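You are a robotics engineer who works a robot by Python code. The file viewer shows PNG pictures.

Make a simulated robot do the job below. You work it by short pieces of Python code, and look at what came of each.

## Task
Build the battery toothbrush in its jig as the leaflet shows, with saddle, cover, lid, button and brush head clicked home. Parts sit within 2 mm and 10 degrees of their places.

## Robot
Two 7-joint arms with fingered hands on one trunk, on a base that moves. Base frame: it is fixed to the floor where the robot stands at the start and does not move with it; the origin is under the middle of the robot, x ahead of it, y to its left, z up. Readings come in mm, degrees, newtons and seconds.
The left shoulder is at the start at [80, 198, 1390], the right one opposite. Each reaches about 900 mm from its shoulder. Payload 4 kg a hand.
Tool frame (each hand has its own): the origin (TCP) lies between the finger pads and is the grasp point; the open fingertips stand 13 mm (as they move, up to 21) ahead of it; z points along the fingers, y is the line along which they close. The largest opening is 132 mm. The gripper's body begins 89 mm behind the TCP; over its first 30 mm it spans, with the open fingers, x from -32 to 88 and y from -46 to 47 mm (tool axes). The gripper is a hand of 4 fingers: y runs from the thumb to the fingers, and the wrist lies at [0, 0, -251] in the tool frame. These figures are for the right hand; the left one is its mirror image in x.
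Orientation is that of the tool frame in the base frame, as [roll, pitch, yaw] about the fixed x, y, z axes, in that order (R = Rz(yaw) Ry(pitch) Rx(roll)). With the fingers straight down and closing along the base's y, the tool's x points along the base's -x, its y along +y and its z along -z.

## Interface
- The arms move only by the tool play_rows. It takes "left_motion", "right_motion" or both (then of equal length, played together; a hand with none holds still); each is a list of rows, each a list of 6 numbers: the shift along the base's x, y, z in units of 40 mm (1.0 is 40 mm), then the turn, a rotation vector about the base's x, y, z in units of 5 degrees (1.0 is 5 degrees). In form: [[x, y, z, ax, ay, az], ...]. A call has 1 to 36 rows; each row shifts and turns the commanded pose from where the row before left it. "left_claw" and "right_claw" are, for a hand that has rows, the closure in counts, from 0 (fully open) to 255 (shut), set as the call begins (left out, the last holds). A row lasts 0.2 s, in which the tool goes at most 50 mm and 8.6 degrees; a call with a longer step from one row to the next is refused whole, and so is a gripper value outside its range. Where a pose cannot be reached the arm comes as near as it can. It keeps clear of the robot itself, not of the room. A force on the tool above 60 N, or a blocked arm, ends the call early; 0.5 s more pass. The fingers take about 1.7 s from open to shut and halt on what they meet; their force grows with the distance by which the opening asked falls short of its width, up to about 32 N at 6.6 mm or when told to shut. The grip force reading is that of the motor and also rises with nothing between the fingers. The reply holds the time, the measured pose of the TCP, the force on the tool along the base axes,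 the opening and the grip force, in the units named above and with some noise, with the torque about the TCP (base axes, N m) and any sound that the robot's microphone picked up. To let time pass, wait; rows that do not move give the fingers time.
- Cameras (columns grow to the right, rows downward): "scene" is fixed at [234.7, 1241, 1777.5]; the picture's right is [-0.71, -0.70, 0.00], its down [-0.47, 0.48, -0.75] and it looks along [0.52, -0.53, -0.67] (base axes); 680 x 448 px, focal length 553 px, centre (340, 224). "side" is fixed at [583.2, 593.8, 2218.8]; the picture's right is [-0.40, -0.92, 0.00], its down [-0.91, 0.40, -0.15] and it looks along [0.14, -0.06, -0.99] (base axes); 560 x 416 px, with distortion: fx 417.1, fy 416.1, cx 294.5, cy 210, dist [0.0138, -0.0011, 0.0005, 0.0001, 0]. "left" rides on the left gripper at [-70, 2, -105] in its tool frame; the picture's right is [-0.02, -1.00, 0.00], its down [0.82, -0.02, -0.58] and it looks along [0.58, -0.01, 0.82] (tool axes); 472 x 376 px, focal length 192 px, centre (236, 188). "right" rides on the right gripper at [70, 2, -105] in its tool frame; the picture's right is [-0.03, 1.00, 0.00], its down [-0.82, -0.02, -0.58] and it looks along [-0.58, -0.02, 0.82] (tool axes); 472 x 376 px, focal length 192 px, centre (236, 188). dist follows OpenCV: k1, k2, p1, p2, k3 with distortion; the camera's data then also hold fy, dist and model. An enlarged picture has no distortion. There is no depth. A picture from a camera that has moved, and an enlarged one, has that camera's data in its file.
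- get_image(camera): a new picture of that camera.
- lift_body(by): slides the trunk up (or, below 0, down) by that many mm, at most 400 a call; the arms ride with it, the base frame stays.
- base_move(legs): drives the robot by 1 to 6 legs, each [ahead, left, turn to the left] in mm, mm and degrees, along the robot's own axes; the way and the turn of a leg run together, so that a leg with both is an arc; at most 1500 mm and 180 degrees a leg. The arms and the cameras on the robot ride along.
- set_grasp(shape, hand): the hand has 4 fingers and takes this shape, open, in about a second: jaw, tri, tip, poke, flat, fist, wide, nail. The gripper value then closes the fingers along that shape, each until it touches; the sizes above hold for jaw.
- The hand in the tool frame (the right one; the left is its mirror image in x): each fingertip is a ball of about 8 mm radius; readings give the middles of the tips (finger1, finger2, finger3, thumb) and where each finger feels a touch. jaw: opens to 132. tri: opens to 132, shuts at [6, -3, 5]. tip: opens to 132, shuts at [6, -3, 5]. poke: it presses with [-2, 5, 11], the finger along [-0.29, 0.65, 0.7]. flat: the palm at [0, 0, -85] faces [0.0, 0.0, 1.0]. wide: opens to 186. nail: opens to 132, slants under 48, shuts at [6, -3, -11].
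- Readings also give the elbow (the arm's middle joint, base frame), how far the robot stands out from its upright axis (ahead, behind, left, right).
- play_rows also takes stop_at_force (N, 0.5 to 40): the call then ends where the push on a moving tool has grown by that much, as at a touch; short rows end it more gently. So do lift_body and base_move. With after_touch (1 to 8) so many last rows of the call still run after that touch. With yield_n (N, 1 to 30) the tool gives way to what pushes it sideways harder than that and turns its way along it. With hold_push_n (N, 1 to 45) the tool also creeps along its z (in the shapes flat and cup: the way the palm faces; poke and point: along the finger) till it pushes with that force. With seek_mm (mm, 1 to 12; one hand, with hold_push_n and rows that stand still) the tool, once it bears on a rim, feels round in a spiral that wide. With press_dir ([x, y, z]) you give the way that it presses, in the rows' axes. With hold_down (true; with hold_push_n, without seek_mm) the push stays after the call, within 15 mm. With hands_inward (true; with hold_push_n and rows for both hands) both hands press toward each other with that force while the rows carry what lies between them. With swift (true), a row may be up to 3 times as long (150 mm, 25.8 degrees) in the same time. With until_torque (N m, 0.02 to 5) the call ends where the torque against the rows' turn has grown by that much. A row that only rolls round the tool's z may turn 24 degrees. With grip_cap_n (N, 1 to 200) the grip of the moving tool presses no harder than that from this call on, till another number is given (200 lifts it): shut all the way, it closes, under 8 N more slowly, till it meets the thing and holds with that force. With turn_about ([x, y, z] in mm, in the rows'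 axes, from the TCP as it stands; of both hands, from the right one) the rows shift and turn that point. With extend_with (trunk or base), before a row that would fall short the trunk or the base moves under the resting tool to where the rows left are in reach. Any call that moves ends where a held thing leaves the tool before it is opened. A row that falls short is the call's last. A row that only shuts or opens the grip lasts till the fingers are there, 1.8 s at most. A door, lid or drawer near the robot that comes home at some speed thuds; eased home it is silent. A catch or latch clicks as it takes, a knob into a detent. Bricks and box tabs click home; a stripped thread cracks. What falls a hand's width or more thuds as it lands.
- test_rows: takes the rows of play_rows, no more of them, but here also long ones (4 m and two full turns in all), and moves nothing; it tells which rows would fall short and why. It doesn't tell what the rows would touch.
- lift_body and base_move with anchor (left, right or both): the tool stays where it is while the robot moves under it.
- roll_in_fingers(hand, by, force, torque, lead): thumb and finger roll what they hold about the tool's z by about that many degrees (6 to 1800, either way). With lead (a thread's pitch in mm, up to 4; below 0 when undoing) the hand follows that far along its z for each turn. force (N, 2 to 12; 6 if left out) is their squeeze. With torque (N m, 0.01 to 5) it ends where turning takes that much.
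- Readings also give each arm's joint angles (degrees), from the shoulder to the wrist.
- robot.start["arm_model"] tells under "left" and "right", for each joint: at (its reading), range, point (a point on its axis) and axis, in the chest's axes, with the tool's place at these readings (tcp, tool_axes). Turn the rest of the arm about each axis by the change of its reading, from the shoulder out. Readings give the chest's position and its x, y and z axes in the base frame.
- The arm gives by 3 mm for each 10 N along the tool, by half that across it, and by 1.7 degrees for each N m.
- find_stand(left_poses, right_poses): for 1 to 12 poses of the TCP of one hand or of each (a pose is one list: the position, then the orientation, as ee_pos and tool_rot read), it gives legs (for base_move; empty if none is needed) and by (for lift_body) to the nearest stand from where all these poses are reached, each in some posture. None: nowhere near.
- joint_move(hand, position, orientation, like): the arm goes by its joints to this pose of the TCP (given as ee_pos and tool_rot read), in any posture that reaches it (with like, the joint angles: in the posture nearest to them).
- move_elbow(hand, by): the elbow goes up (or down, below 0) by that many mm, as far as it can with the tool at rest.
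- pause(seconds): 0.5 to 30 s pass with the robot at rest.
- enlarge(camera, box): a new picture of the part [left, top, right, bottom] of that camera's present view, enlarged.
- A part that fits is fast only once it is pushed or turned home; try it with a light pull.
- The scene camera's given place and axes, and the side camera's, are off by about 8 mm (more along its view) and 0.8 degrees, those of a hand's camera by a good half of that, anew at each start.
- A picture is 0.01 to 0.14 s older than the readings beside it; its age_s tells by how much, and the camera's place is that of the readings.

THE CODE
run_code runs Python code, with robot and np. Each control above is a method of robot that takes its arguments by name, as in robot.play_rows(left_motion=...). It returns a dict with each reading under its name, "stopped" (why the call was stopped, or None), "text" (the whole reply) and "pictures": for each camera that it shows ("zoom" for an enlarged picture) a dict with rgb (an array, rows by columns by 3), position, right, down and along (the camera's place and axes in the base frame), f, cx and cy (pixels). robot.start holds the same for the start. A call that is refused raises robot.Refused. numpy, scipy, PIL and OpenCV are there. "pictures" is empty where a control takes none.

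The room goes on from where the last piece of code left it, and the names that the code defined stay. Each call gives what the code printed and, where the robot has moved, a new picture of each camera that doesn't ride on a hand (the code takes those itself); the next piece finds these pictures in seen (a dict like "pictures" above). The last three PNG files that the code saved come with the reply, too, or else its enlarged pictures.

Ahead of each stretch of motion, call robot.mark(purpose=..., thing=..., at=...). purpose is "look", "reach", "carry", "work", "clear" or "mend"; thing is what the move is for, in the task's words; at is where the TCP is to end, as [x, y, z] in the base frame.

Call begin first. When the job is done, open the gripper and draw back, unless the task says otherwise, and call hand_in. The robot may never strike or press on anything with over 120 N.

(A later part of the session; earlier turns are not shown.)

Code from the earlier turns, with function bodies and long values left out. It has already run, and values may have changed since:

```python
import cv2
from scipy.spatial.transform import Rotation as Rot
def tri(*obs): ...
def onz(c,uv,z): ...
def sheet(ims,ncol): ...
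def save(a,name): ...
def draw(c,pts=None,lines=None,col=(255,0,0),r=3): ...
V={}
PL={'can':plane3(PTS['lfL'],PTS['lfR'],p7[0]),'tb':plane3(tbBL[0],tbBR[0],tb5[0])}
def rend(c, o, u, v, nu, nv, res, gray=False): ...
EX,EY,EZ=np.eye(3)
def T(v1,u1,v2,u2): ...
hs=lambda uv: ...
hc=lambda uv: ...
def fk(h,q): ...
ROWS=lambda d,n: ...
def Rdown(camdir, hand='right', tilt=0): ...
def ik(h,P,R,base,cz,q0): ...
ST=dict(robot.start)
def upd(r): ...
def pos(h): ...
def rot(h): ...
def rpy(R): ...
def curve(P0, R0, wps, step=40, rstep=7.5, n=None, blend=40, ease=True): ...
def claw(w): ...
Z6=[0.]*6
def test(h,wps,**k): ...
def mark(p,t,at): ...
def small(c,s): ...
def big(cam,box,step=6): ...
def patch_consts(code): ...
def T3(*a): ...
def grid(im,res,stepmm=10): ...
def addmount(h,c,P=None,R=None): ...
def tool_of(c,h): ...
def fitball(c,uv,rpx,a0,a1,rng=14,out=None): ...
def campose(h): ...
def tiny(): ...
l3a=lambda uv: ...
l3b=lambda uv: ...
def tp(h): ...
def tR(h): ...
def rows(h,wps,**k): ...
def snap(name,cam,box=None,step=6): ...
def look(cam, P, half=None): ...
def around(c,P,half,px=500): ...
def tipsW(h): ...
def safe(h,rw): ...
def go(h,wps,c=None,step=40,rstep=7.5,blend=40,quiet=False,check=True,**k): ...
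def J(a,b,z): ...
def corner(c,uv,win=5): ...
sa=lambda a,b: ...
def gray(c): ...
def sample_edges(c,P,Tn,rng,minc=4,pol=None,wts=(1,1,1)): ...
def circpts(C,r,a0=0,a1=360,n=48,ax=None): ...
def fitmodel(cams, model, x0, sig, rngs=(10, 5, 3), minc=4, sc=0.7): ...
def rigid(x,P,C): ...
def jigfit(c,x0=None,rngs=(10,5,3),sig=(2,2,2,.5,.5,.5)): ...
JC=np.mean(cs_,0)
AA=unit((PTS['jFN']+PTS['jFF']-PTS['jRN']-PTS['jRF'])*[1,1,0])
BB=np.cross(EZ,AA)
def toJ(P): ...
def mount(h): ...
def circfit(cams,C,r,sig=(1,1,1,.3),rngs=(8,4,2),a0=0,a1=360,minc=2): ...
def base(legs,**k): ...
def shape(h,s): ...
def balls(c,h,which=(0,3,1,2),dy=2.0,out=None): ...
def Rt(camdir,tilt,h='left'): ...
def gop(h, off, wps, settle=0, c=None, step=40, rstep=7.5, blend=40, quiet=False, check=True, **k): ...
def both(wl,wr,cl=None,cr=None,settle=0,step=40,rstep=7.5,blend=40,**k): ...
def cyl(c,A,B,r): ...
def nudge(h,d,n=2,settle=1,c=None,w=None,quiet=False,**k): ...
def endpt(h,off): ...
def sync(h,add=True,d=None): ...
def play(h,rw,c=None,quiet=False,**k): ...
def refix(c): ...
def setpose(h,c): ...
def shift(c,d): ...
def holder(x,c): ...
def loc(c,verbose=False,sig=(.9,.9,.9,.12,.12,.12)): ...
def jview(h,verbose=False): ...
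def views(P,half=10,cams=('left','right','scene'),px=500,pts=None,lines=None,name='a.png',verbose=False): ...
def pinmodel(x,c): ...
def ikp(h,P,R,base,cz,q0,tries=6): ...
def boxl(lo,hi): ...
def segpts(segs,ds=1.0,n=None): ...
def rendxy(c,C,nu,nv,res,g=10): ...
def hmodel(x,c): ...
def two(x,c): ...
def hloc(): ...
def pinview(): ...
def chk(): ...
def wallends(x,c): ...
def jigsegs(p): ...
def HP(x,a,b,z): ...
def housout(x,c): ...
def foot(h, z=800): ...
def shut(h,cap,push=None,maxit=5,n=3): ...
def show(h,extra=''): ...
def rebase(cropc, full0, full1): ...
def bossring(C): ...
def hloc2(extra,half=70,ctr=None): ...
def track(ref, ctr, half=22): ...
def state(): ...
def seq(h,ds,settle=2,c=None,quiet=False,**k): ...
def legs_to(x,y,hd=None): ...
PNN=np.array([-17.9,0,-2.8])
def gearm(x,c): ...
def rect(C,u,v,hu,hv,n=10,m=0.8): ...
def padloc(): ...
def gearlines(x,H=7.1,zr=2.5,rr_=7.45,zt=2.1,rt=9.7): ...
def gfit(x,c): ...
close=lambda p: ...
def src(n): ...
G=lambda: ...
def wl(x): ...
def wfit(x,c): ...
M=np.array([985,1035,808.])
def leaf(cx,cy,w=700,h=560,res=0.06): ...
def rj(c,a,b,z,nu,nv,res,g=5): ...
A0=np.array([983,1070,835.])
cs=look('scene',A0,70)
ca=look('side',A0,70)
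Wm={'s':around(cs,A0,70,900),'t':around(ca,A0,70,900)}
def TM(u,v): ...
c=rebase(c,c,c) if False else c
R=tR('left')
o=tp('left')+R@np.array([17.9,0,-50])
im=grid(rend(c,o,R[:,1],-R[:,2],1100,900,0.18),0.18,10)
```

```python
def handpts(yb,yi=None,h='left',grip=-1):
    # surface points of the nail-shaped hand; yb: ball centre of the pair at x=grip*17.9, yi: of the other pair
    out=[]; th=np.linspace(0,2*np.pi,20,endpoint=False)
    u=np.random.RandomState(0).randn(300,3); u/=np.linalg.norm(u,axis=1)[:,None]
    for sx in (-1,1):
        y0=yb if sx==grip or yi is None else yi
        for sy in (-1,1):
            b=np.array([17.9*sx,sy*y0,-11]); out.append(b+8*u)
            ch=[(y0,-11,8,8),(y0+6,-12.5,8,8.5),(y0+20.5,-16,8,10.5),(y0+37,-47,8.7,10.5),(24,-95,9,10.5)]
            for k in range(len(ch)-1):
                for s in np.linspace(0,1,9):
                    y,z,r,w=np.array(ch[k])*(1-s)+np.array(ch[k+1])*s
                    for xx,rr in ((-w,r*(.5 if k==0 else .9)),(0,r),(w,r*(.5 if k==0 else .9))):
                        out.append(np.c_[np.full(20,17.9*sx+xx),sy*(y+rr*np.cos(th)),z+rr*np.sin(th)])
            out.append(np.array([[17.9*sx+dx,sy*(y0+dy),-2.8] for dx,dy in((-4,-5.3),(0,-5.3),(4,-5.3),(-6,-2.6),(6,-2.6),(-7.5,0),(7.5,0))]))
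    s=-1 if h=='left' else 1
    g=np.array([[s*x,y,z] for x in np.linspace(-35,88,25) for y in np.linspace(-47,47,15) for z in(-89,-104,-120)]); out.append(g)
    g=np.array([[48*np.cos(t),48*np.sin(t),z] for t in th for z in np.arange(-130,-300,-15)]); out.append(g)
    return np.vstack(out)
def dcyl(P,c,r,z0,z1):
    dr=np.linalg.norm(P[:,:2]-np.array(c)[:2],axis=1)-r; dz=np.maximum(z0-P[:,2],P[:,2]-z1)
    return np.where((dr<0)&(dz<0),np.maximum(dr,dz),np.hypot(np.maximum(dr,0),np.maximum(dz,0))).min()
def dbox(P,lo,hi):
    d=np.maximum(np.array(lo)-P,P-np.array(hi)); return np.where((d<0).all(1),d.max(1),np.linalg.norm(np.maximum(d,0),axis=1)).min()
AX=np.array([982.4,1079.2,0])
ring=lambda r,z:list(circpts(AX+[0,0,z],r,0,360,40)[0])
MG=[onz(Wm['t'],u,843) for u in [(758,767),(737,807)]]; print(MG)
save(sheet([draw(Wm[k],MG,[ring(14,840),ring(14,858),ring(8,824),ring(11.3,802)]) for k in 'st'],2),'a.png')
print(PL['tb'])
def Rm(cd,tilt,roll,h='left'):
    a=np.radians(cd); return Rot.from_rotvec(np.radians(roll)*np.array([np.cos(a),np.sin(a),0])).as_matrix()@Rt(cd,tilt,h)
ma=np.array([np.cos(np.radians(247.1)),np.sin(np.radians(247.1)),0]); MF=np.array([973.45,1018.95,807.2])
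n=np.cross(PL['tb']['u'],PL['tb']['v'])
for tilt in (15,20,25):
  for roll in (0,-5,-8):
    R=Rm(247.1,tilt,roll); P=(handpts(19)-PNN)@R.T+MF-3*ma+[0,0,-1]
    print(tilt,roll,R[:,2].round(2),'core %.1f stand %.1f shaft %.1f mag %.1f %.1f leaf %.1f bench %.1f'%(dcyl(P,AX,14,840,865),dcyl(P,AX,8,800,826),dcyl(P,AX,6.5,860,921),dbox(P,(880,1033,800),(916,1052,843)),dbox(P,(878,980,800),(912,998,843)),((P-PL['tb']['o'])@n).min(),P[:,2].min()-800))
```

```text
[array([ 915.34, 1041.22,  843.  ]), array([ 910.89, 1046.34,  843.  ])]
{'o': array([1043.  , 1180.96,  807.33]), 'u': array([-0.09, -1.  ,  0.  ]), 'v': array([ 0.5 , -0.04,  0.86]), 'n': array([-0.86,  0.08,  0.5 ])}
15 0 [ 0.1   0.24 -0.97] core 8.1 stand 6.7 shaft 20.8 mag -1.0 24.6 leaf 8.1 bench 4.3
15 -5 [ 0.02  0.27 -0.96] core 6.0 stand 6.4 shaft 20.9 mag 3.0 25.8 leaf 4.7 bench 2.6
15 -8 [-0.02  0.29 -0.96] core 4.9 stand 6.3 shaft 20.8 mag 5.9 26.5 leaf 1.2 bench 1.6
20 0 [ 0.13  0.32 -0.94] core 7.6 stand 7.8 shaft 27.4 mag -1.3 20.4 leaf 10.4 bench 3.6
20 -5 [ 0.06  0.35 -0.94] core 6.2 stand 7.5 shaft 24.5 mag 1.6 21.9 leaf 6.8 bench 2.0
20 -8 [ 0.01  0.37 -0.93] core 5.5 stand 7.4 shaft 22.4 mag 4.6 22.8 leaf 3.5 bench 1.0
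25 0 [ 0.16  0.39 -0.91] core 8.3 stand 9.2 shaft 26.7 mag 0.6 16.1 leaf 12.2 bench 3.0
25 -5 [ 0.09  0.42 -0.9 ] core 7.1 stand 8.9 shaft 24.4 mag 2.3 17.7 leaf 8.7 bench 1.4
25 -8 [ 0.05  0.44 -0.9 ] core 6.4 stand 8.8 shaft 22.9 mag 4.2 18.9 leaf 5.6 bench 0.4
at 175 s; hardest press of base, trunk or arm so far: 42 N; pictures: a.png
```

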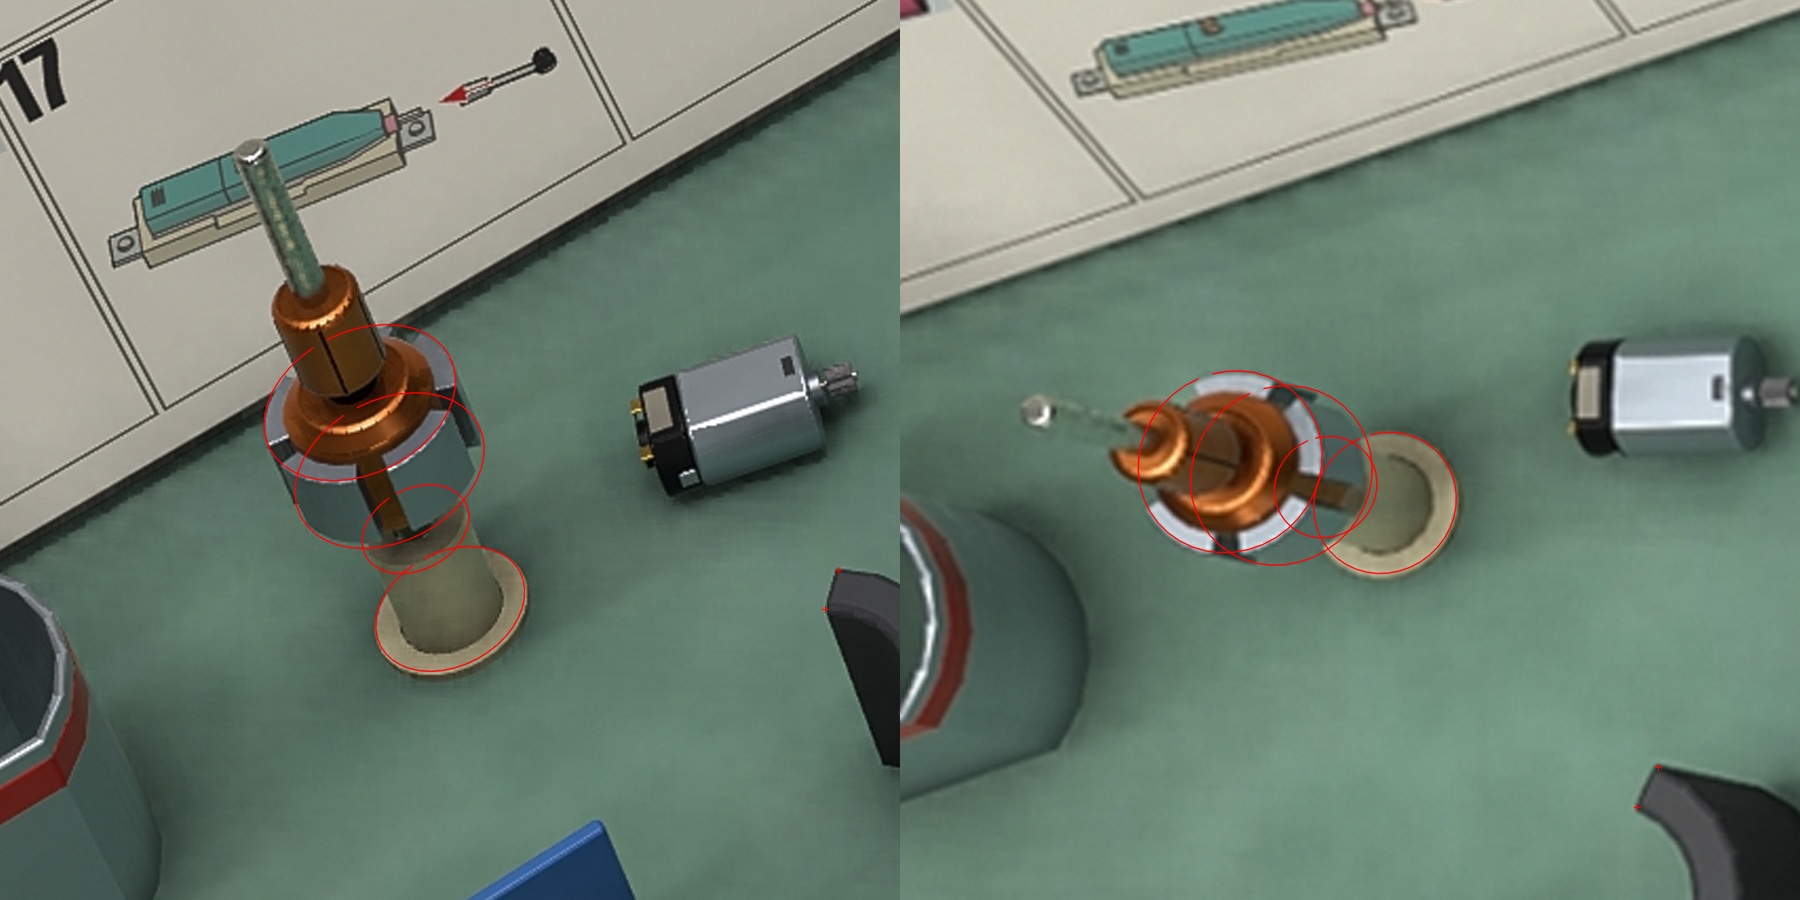

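```python
c=V['SA']
save(rendxy(c,(900,1020,843),700,700,0.15,10),'a.png')
def dpoly(P,poly,z0,z1):
    cn=np.array(poly,np.float32); idx=np.where((np.abs(P[:,:2]-cn.mean(0)).max(1)<60)&(P[:,2]<z1+30))[0]
    if len(idx)==0: return 30.
    dr=-np.array([cv2.pointPolygonTest(cn,(float(P[i,0]),float(P[i,1])),True) for i in idx]); dz=np.maximum(z0-P[idx,2],P[idx,2]-z1)
    return np.where((dr<0)&(dz<0),np.maximum(dr,dz),np.hypot(np.maximum(dr,0),np.maximum(dz,0))).min()
mag=[(915.3,1041.2),(910.9,1046.3),(900,1043),(888,1048),(883,1043),(891,1037),(900,1035.5),(908,1037)]
def toJs(P): return np.c_[(P-JC)@AA,(P-JC)@BB,P[:,2]]
def jigclear(P):
    Q=toJs(P); Q[:,1]=np.abs(Q[:,1]+0.1)
    return dict(post=dcyl(Q,(-8.85,11.85),1.15,820,834.6),wall=dbox(Q,(-78.5,15,810),(50,16.5,822.2)),tab=dbox(Q,(5,13.6,810),(17,15,823.85)),cr=dbox(Q,(-25,9.9,810),(5.2,13.9,821.35)))
for tilt in (8,12):
  for roll,yaw in ((0,0),(-3,0),(-5,0),(-7,0),(0,6),(-3,4)):
    R=Rot.from_euler('z',yaw,degrees=True).as_matrix()@Rm(247.1,tilt,roll); P=(handpts(18.3)-PNN)@R.T+MF-2.8*ma+[0,0,-0.3]
    R2=Rot.from_euler('z',yaw,degrees=True).as_matrix()@Rm(265.16,tilt,roll); Q=(handpts(15.3,5.5)-PNN)@R2.T+J(0.5,-0.1,826)
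    print(tilt,roll,yaw,'core %.1f stand %.1f shaft %.1f mag %.1f leaf %.1f'%(dcyl(P,AX,13.7,841,865),dcyl(P,AX,7.7,800,824),dcyl(P,AX,6.5,860,921),dpoly(P,mag,800,843),((P-PL['tb']['o'])@PL['tb']['n']).min()),{k:round(float(v),1) for k,v in jigclear(Q).items()})
```

```text
8 0 0 core 11.3 stand 5.8 shaft 9.4 mag 1.5 leaf 5.8 {'post': 1.1, 'wall': 2.8, 'tab': 1.1, 'cr': 4.0}
8 -3 0 core 9.7 stand 5.6 shaft 9.3 mag 4.4 leaf 4.0 {'post': 1.1, 'wall': 2.0, 'tab': 0.4, 'cr': 3.4}
8 -5 0 core 8.5 stand 5.6 shaft 9.6 mag 6.6 leaf 2.3 {'post': 1.0, 'wall': 1.4, 'tab': 0.2, 'cr': 3.0}
8 -7 0 core 7.4 stand 5.5 shaft 9.3 mag 8.6 leaf -0.0 {'post': 1.0, 'wall': 0.9, 'tab': 0.1, 'cr': 2.6}
8 0 6 core 13.4 stand 8.3 shaft 10.8 mag 4.9 leaf 8.7 {'post': -0.3, 'wall': 2.8, 'tab': 1.1, 'cr': 3.8}
8 -3 4 core 11.3 stand 7.2 shaft 10.4 mag 6.3 leaf 5.8 {'post': 0.2, 'wall': 2.0, 'tab': 0.8, 'cr': 3.2}
12 0 0 core 9.4 stand 6.5 shaft 15.9 mag 2.5 leaf 7.7 {'post': 1.6, 'wall': 2.2, 'tab': 0.7, 'cr': 3.6}
12 -3 0 core 8.0 stand 6.4 shaft 15.9 mag 4.8 leaf 5.7 {'post': 1.5, 'wall': 1.4, 'tab': 0.2, 'cr': 3.0}
12 -5 0 core 7.0 stand 6.3 shaft 16.1 mag 6.7 leaf 4.3 {'post': 1.5, 'wall': 0.9, 'tab': 0.1, 'cr': 2.6}
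12 -7 0 core 6.0 stand 6.3 shaft 15.9 mag 8.6 leaf 2.0 {'post': 1.4, 'wall': 0.4, 'tab': -0.0, 'cr': 2.2}
12 0 6 core 11.8 stand 9.2 shaft 17.3 mag 3.3 leaf 10.3 {'post': 0.1, 'wall': 2.2, 'tab': 0.6, 'cr': 3.4}
12 -3 4 core 9.6 stand 8.1 shaft 17.0 mag 7.3 leaf 7.5 {'post': 0.7, 'wall': 1.4, 'tab': 0.6, 'cr': 2.8}
at 175 s; hardest press of base, trunk or arm so far: 42 N; pictures: a.png
```

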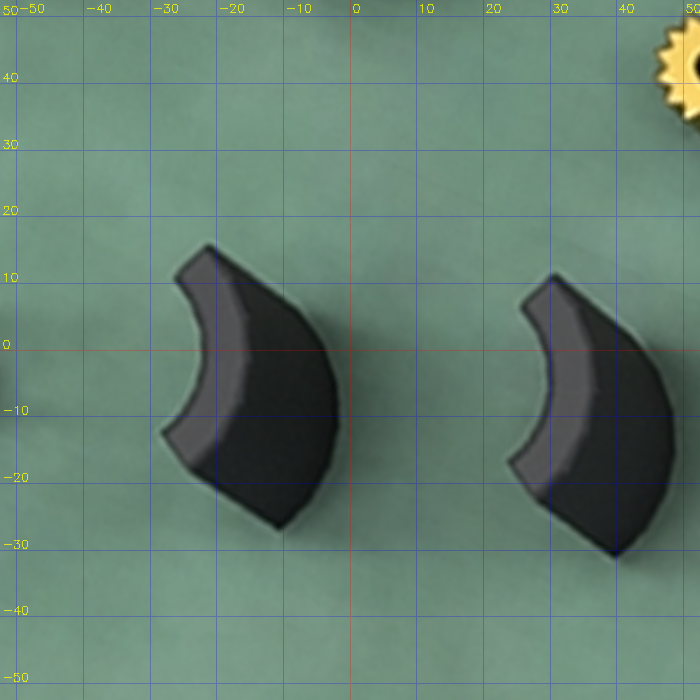

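```python
RM=Rm(247.1,10,-3); GM=MF-2.8*ma+[0,0,-0.3]
HP=handpts(18.5)-PNN
for s in (0,5,10,20,30,40,50,60,80):
    P=HP@RM.T+GM+s*(EZ+0.4*ma)
    print(s,'core %.1f stand %.1f shaft %.1f mag %.1f leaf %.1f'%(dcyl(P,AX,13.7,841,865),dcyl(P,AX,7.7,800,824),dcyl(P,AX,6.5,860,921),dpoly(P,mag,800,843),((P-PL['tb']['o'])@PL['tb']['n']).min()))
q0=np.array(ST['left_joint angles']); B=ST['robot x, y, heading']; print(q0,B)
PM=GM-RM@PNN
q=q0
pre=PM+80*(EZ+0.4*ma)
sh=np.array([55,530,0])
for P,R in [(tp('left')+[0,0,40],tR('left')),(np.array([850,290,900]),Rm(167,7,-1.5)),(pre-sh,RM)]:
    q,e,zz=ik('left',P,R,B,1288,q); print(P,q,e)
q2,e,zz=ik('left',PM,RM,[B[0]+55,B[1]+530,B[2]],1288,q); print(q2,e,zz)
RJ=Rm(265.16,10,-3); q3,e,zz=ik('left',J(0.5,-0.1,826)-RJ@PNN,RJ,B,1288,q); print(q3,e,zz)
tiny()
```

```text
0 core 8.8 stand 6.1 shaft 12.6 mag 4.3 leaf 4.7
5 core 6.1 stand 8.1 shaft 14.6 mag 6.8 leaf 7.7
10 core 5.7 stand 10.2 shaft 16.6 mag 9.4 leaf 10.8
20 core 8.0 stand 18.1 shaft 19.2 mag 14.6 leaf 16.9
30 core 11.9 stand 27.9 shaft 20.2 mag 19.3 leaf 23.0
40 core 15.9 stand 38.3 shaft 23.1 mag 24.8 leaf 29.0
50 core 20.0 stand 48.8 shaft 27.0 mag 32.5 leaf 35.1
60 core 26.1 stand 59.5 shaft 31.0 mag 44.6 leaf 41.2
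80 core 44.1 stand 80.8 shaft 38.9 mag 30.0 leaf 53.4
[ -20.9  -32.6   71.    66.4   50.7 -129.5 -108.8] [377.5, 107.3, -4.5]
[791.04 129.81 864.35] [ -20.93  -33.16   77.55   63.86   54.87 -135.96 -104.38] 0.0007526968091589281
[850 290 900] [   3.25  -38.3    87.86   60.99   47.17 -130.22  -54.69] 0.0018906080533918443
[914.15 478.73 887.25] [  21.77   -6.1    74.57   35.73   33.79 -124.39    1.  ] 0.0037708790140420813
[  24.7     2.18   58.54   32.88   25.3  -108.17   -8.97] 0.0011856886839526272 [1388.6  1288.5  1120.72 1070.44 1040.91 1054.5   985.66]
[ -19.38  -37.22   92.12   39.06   35.08 -124.56   61.31] 0.003373360858526024 [1388.6  1288.5  1154.58 1087.79 1058.82 1073.6  1004.76]
at 175 s; hardest press of base, trunk or arm so far: 42 N; pictures: z.png
```

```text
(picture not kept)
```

```python
sh=np.array([65,550,0]); pre=PM+85*(EZ+0.4*ma)
mark('reach','motor',PM)
go('left',[(tp('left')+[0,0,35],tR('left')),(np.array([850,270,895]),Rm(160,7,-1.5)),(pre-sh,RM)],blend=25,c=claw(21),rstep=8.3)
B=ST['robot x, y, heading']
base(legs_to(B[0]+sh[0],B[1]+sh[1]))
show('left')
c=look('left',M,90); V['L13']=c
save(small(draw(c,[MF+[0,0,7.3],AX+[0,0,921],MG[0]],r=15),0.7),'a.png')
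```

```text
l t 179.9 P [903.05 456.61 890.54] rpy [-177.02  -10.24   66.59] F [0.3, 0.1, -0.1] T [-0.03, -0.01, 0.01] w 21.5 g 0.0 stop: None 
base [446.3, 655.5, -4.2] None L [ 964.35 1008.33  892.16] R [831.24 491.67 903.63]
l t 183.4 P [ 964.35 1008.33  892.16] rpy [-177.02  -10.41   66.97] F [-0.2, 0.1, 0.6] T [-0.02, -0.01, 0.02] w 21.5 g 0.1 stop: None
at 183 s; hardest press of base, trunk or arm so far: 42 N; pictures: scene, side, a.png
```

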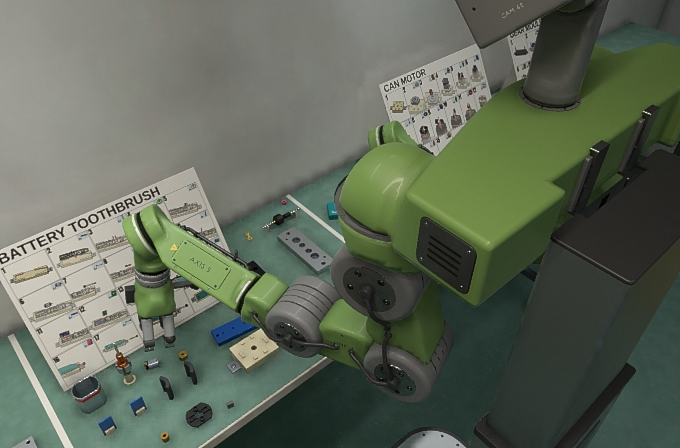

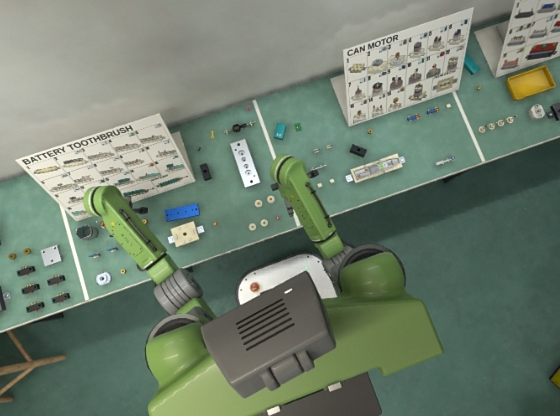

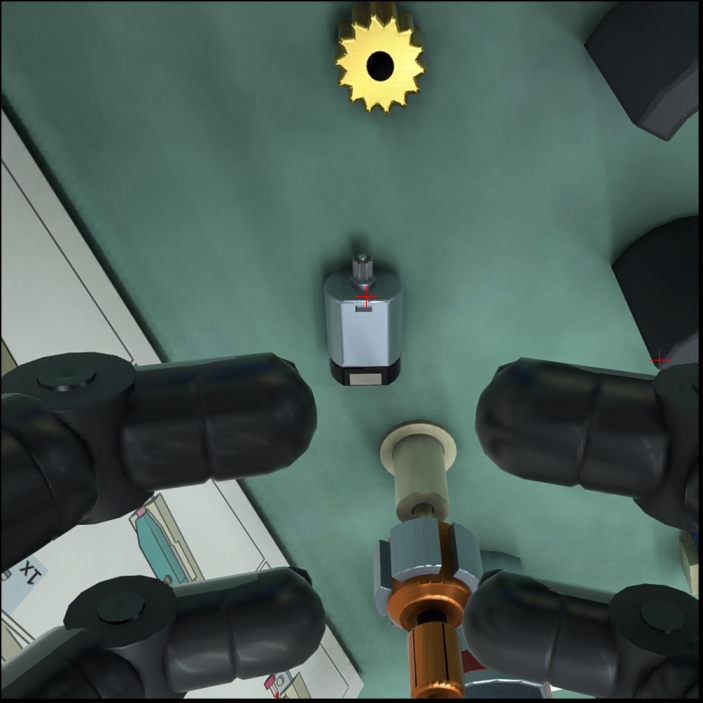

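```python
def motorlines(x,L=24.1,r=9.5,hh=7.2):
    # x: front-face centre (axis), yaw of the pinion direction, pitch (nose up), roll
    R=Rot.from_euler('ZYX',[x[3],-x[4],x[5]],degrees=True).as_matrix(); a,b,u=R.T
    al=np.degrees(np.arcsin(hh/r)); t=np.radians(np.r_[np.linspace(-al,al,10),np.linspace(180-al,180+al,10),-al])
    prof=lambda s:[x[:3]+s*a+r*np.cos(k)*b+r*np.sin(k)*u for k in t]
    w=np.sqrt(r*r-hh*hh); out=[prof(0),prof(-19.2),prof(-L)]
    out+=[[x[:3]+s*w*b+hh*u,x[:3]+s*w*b+hh*u-L*a] for s in(-1,1)]
    out+=[[x[:3],x[:3]+8*a]]
    return out
ca_=around(c,M,22,800)
save(draw(ca_,None,motorlines(np.r_[MF,247.1,0,0])),'a.png')
```

```text
at 183 s; hardest press of base, trunk or arm so far: 42 N; pictures: a.png
```

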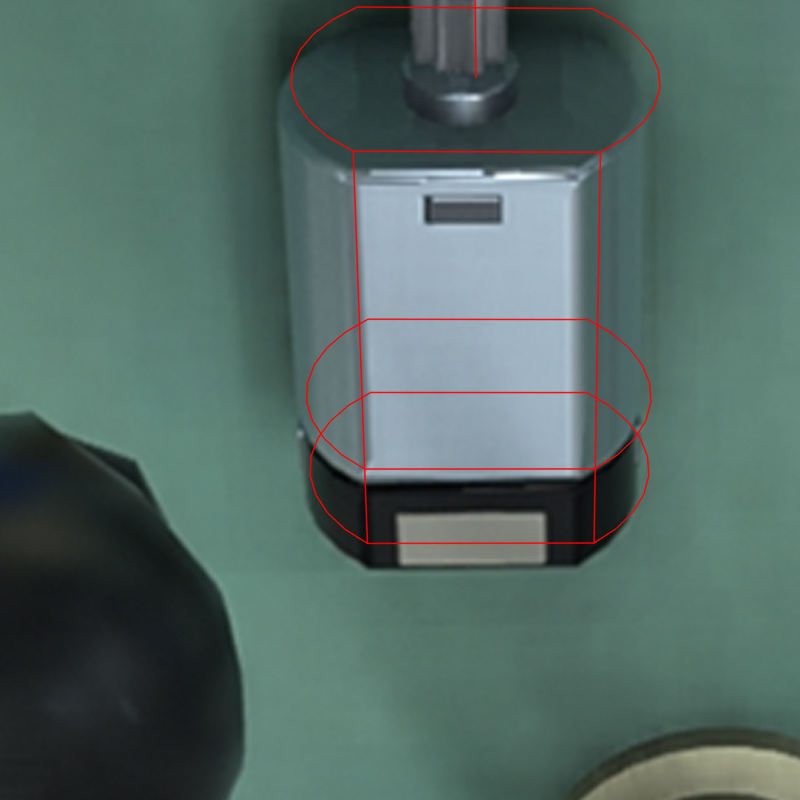

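```python
pf=onz(ca_,(462,169),814.4); pr=onz(ca_,(472,569),814.4); hd=np.degrees(np.arctan2(*(pf-pr)[[1,0]]))%360
ptp,ptR=tool_of(c,'left'); dcam=ptp-tp('left'); print(pf,pr,np.linalg.norm(pf-pr),hd,dcam)
MF2=pf-[0,0,7.2]-dcam*[1,1,0]; ma=np.array([np.cos(np.radians(hd)),np.sin(np.radians(hd)),0]); RM=Rm(hd,10,-3); GM=MF2-2.9*ma+[0,0,-0.3]
gop('left',PNN,[(GM+50*(EZ+0.4*ma),RM),(GM+16*(EZ+0.4*ma),RM)],settle=2,step=18)
c=look('left',M,50); cs=look('scene',M+[0,0,25],80)
save(sheet([draw(around(c,M,35,800),None,motorlines(np.r_[MF2,hd,0,0],24.6)),around(cs,M+[0,0,25],80,800)],2),'a.png')
```

```text
[ 974.53 1019.59  814.4 ] [ 983.96 1042.6   814.4 ] 24.86745514501023 247.70375570245483 [0.28 0.51 0.38]
l t 185.5 P [ 980.14 1033.46  822.2 ] rpy [-176.98  -10.1    67.03] F [0.8, 0.6, -0.4] T [-0.01, -0.01, -0.02] w 21.5 g 0.2 stop: None pt [ 973.21 1016.72  821.81]
   > left_mean force: [0.23, 0.17, 0.14]
at 185 s; hardest press of base, trunk or arm so far: 42 N; pictures: scene, side, a.png
```

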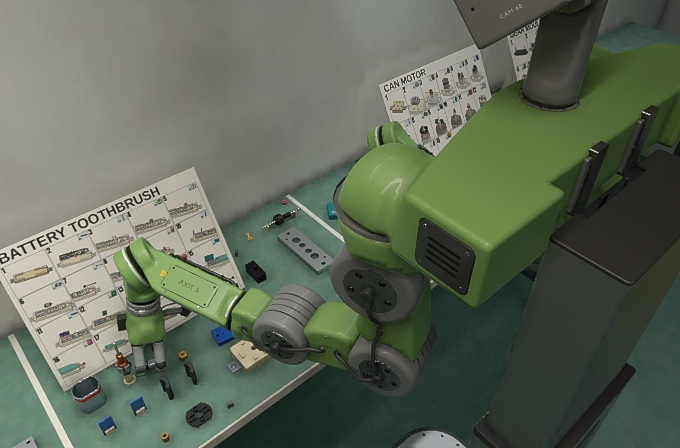

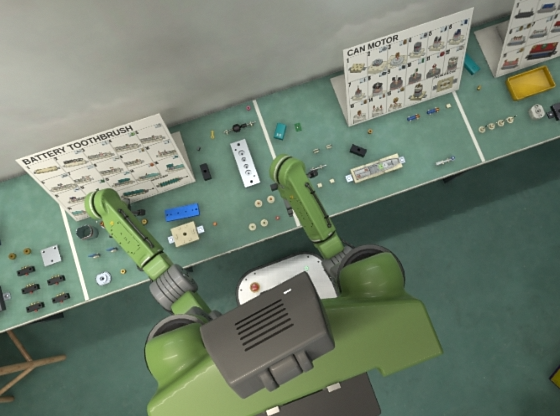

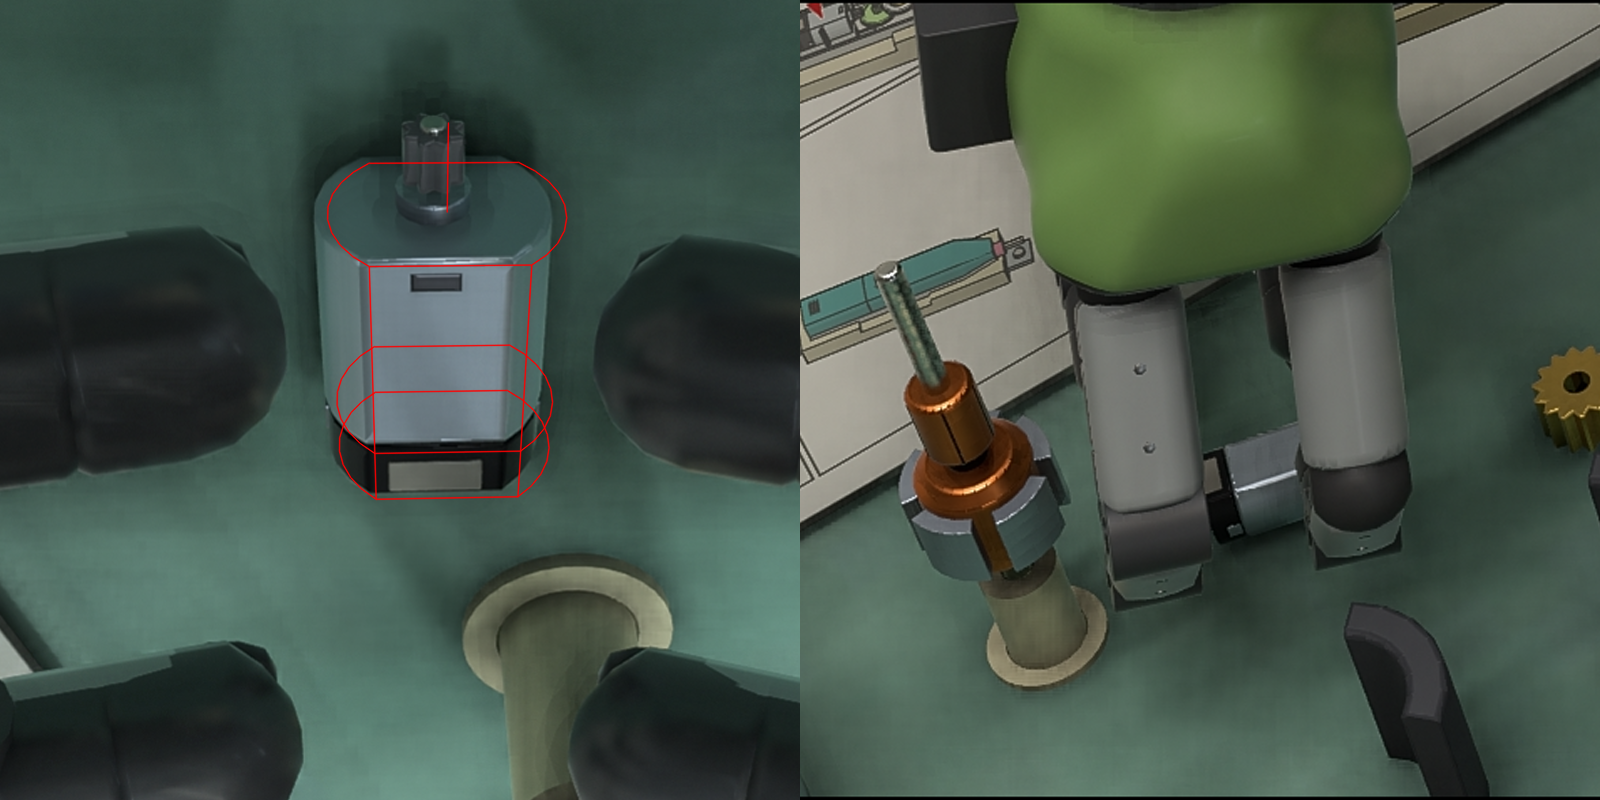

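```python
ca_=around(c,M,35,800)
pf=onz(ca_,(437,259),814.4); pr=onz(ca_,(436,492),814.4); hd2=np.degrees(np.arctan2(*(pf-pr)[[1,0]]))%360
ptp,ptR=tool_of(c,'left'); dcam=ptp-tp('left'); print(pf,pr,np.linalg.norm(pf-pr),hd2,dcam)
MF2=pf-[0,0,7.2]-dcam*[1,1,0]; hd=(hd+hd2)/2; ma=np.array([np.cos(np.radians(hd)),np.sin(np.radians(hd)),0]); RM=Rm(hd,10,-3); GM=MF2-2.9*ma+[0,0,-0.3]
r=gop('left',PNN,[(GM,RM)],settle=2,step=5,stop_at_force=2.5)
c=look('left',M,50); cs=look('scene',M+[0,0,25],80)
save(sheet([draw(around(c,M,35,800),[tp('left')+tR('left')@PNN],motorlines(np.r_[MF2,hd,0,0],24.8)),around(cs,M+[0,0,25],80,800)],2),'a.png')
```

```text
[ 974.96 1018.14  814.4 ] [ 984.19 1040.84  814.4 ] 24.503801098204917 247.87559344566586 [ 1.14  0.6  -0.52]
l t 187.0 P [ 982.46 1036.88  807.56] rpy [-176.85  -10.07   67.39] F [0.9, -0.4, 0.5] T [-0.01, 0.02, -0.02] w 21.5 g 0.0 stop: None pt [ 975.63 1020.11  807.19]
   > left_mean force: [0.22, -0.2, 0.11]
at 187 s; hardest press of base, trunk or arm so far: 42 N; pictures: scene, side, a.png
```

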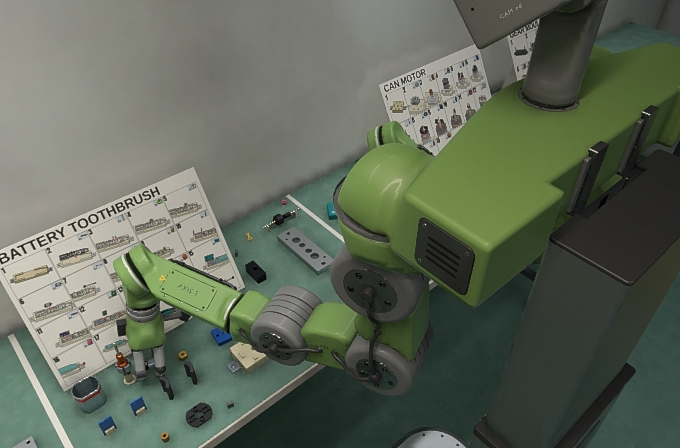

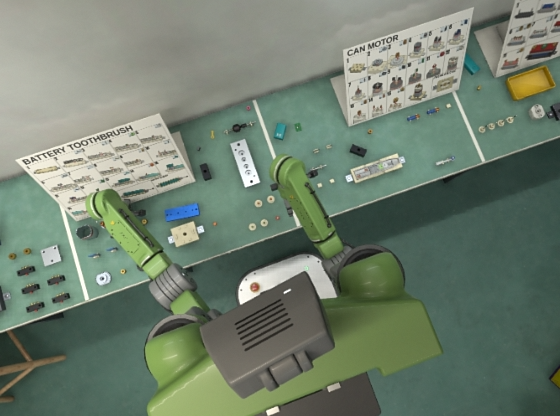

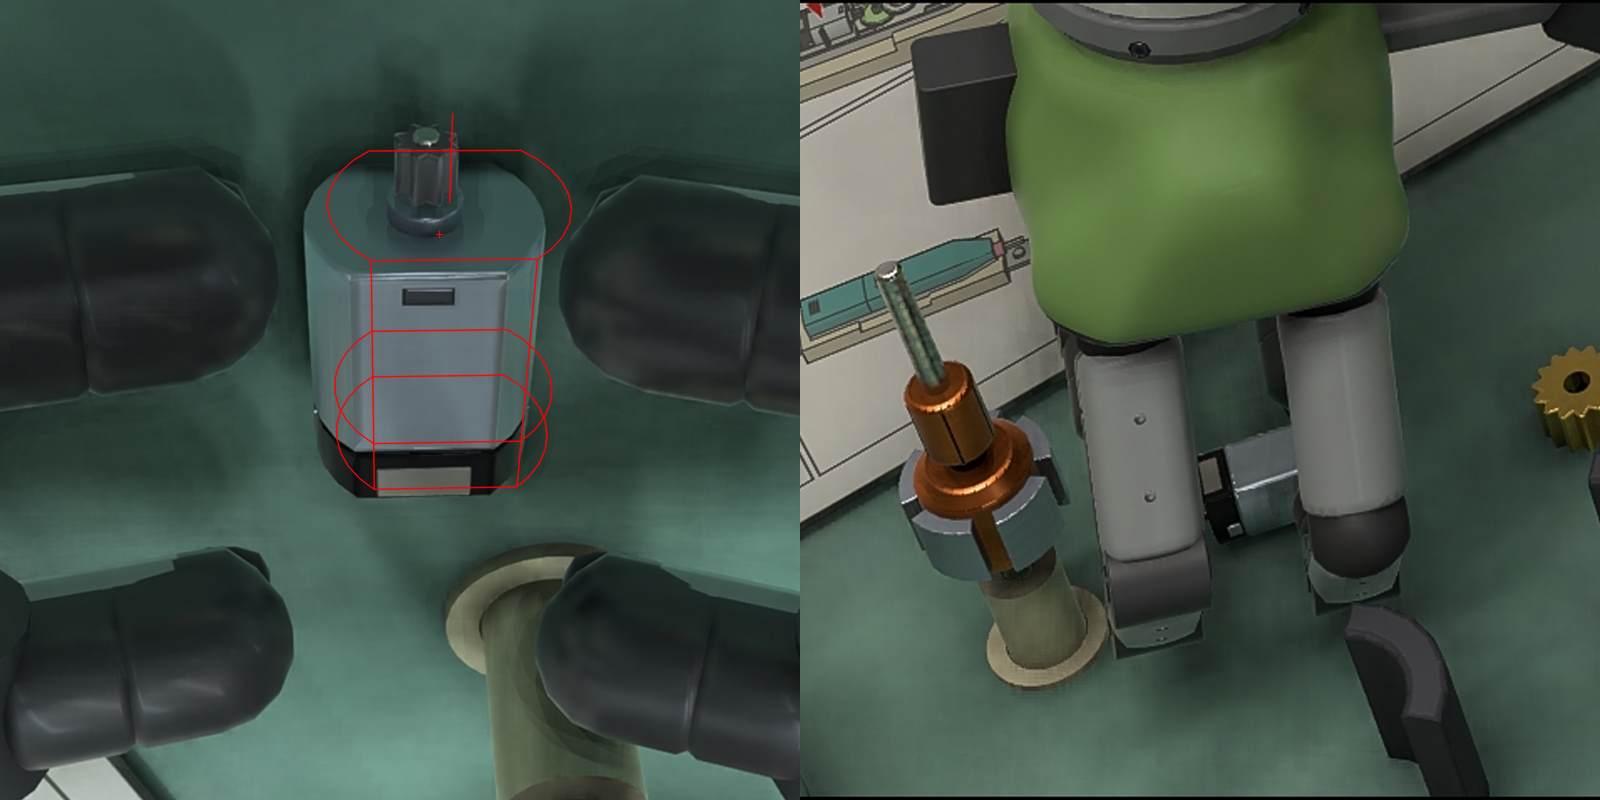

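```python
ca_=around(c,M,35,800)
pf=onz(ca_,(428,272),814.4); ptp,ptR=tool_of(c,'left'); n_=ptp+ptR@PNN; print('nail behind front',(pf-n_)@ma,'z',n_[2])
play('left',[Z6]*6,c=255,grip_cap_n=8); print(ST['left_fingertips'])
c=look('left',M,50); cs=look('scene',M+[0,0,25],80)
save(sheet([around(c,M,35,800),around(cs,M,30,800)],2),'a.png')
```

```text
nail behind front 2.2068366148060976 z 807.3585343672804
l t 188.9 P [ 982.76 1036.8   807.84] rpy [-176.86  -10.03   67.38] F [-0.3, 0.2, 1.3] T [-0.01, 0.06, 0.02] w 5.5 g 7.9 stop: None 
   > left_mean force: [-0.15, -0.04, 0.42]
   > left_touch: [[-17.8, 9.7, -4.0], -, -, [-18.0, -10.4, -4.1]]
[[-18.3, 13.5, -11.3], [18.0, 6.1, -11.5], [18.1, -5.9, -11.0], [-19.4, -13.7, -10.8]]
at 189 s; hardest press of base, trunk or arm so far: 42 N; pictures: scene, side, a.png
```

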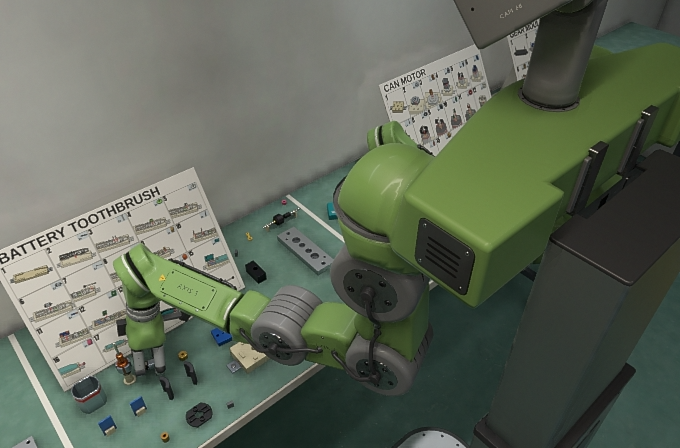

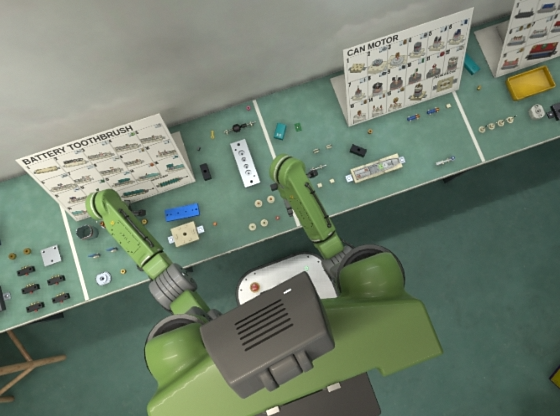

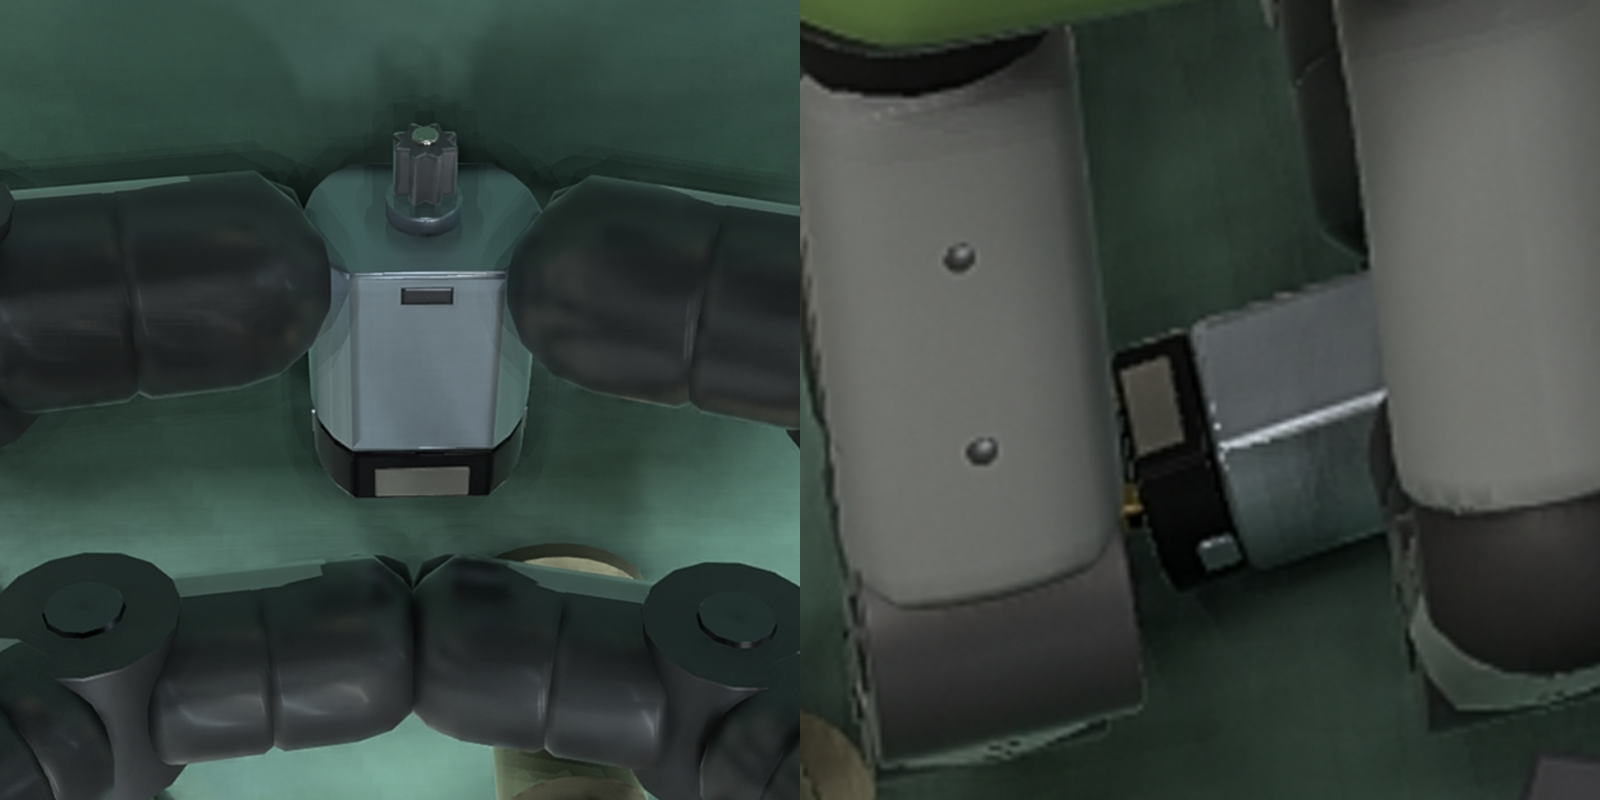

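```python
ca_=around(c,M,35,800); ptp,ptR=tool_of(c,'left')
pf=onz(ca_,(427,271),814.4); pr=onz(ca_,(422,496),814.4); hdm=np.degrees(np.arctan2(*(pf-pr)[[1,0]]))%360; print(hdm,np.linalg.norm(pf-pr))
offM=ptR.T@(pf-[0,0,7.2]-ptp); RMt=ptR.T@Rot.from_euler('z',hdm,degrees=True).as_matrix(); print(offM)
def mpose():
    e=Rot.from_matrix(tR('left')@RMt).as_euler('ZYX',degrees=True); return np.r_[tp('left')+tR('left')@offM,e[0],-e[1],e[2]]
RJ=Rot.from_euler('z',265.16,degrees=True).as_matrix()@RMt.T
MT=J(3.2,-0.1,822.7)
mark('carry','motor',MT+[0,0,3]-RJ@offM)
u=EZ+0.4*ma
seq('left',[2*u,4*u,6*u,8*u],settle=1)
c2=look('left',tp('left'),50)
def tooldraw(c,half=35,px=800):
    p,R=tool_of(c,'left'); e=Rot.from_matrix(R@RMt).as_euler('ZYX',degrees=True); x=np.r_[p+R@offM,e[0],-e[1],e[2]]
    return draw(around(c,p+R@(offM+[12,0,0]),half,px),None,motorlines(x,24.6))
save(sheet([tooldraw(c,22),tooldraw(c2,22)],2),'a.png')
```

```text
247.76090626225437 24.73513074310139
[-20.11  -0.08  -2.66]
l t 190.3 P [ 979.15 1029.82  827.94] rpy [-176.71   -9.64   67.38] F [1.1, 0.0, -0.3] T [-0.01, -0.02, 0.01] w 4.7 g 8.2 stop: None 
   > left_touch: [[-17.9, 8.3, -3.4], -, -, [-17.5, -9.6, -3.2]]
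at 190 s; hardest press of base, trunk or arm so far: 42 N; pictures: scene, side, a.png
```

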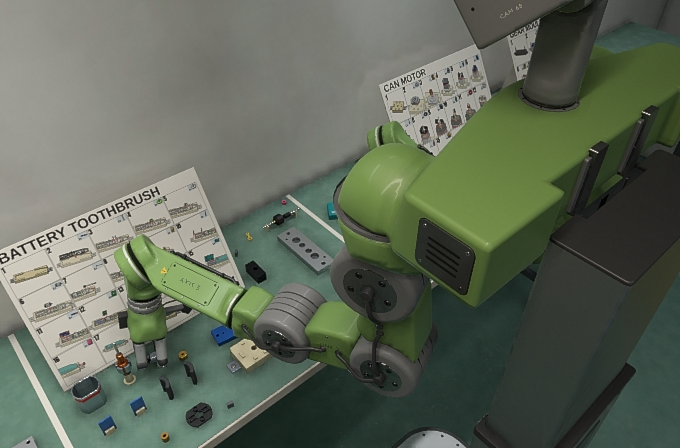

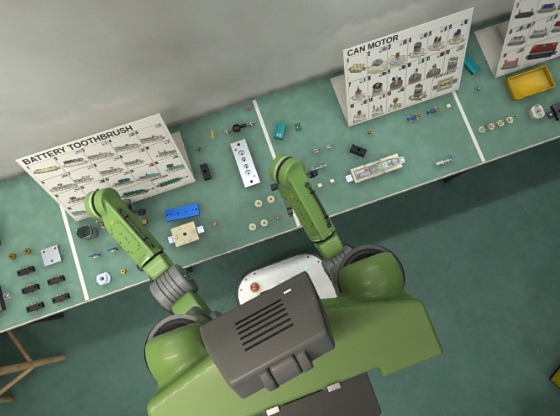

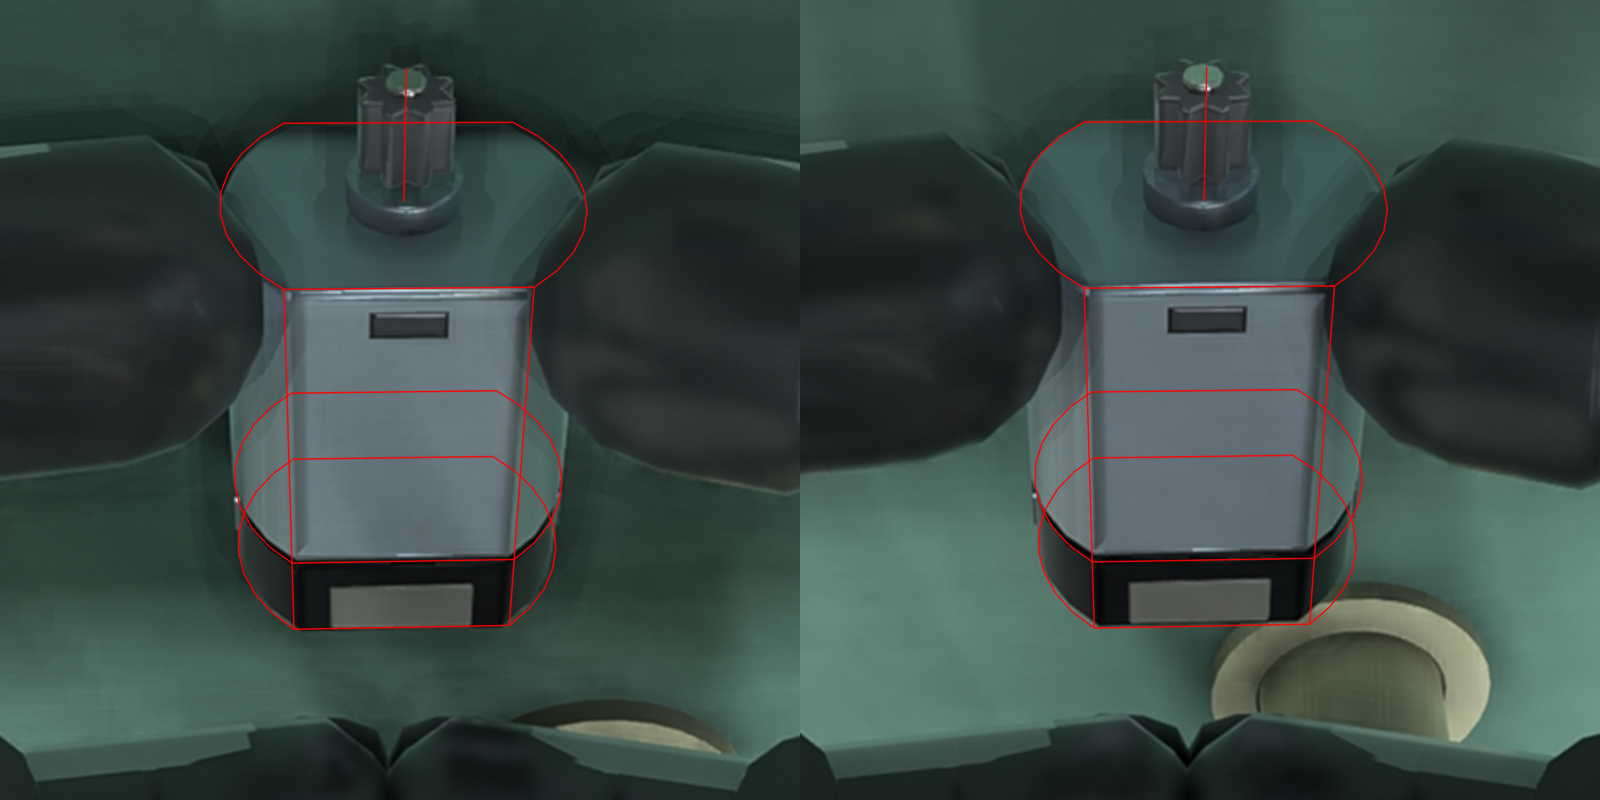

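```python
B=ST['robot x, y, heading']; tgt=np.array([375,107]); sh=np.r_[np.array(B[:2])-tgt,0]
p0=tp('left')+tR('left')@offM
gop('left',offM,[(p0+55*u,None),(MT+[0,0,65]+sh,RJ)],blend=30)
base(legs_to(*tgt))
W=views(J(-9,0,850),45,px=600,verbose=True,lines=lambda c:motorlines(mpose(),24.6))
print(toJ(mpose()[:3]),mpose()[3:])
```

```text
l t 192.8 P [866.97 743.53 888.02] rpy [-176.95  -10.27   84.86] F [-0.7, -0.4, 0.0] T [0.0, -0.02, 0.0] w 4.7 g 8.0 stop: None pt [865.21 723.35 887.05]
   > left_touch: [[-17.6, 8.7, -3.8], -, -, [-18.4, -8.7, -3.2]]
base [375.4, 108.4, -4.8] None L [794.76 195.57 887.22] R [760.54 -55.25 903.97]
loc left [-0.4   1.18 -0.61 -0.01 -0.01  0.09] (174, 0.86, 0.17)
loc right [ 1.48 -0.19  0.21 -0.04  0.03  0.15] (283, 1.0, 0.14)
[  3.93  -1.49 886.96] [-94.98   0.01  -0.06]
at 196 s; hardest press of base, trunk or arm so far: 42 N; pictures: scene, side, a.png
```

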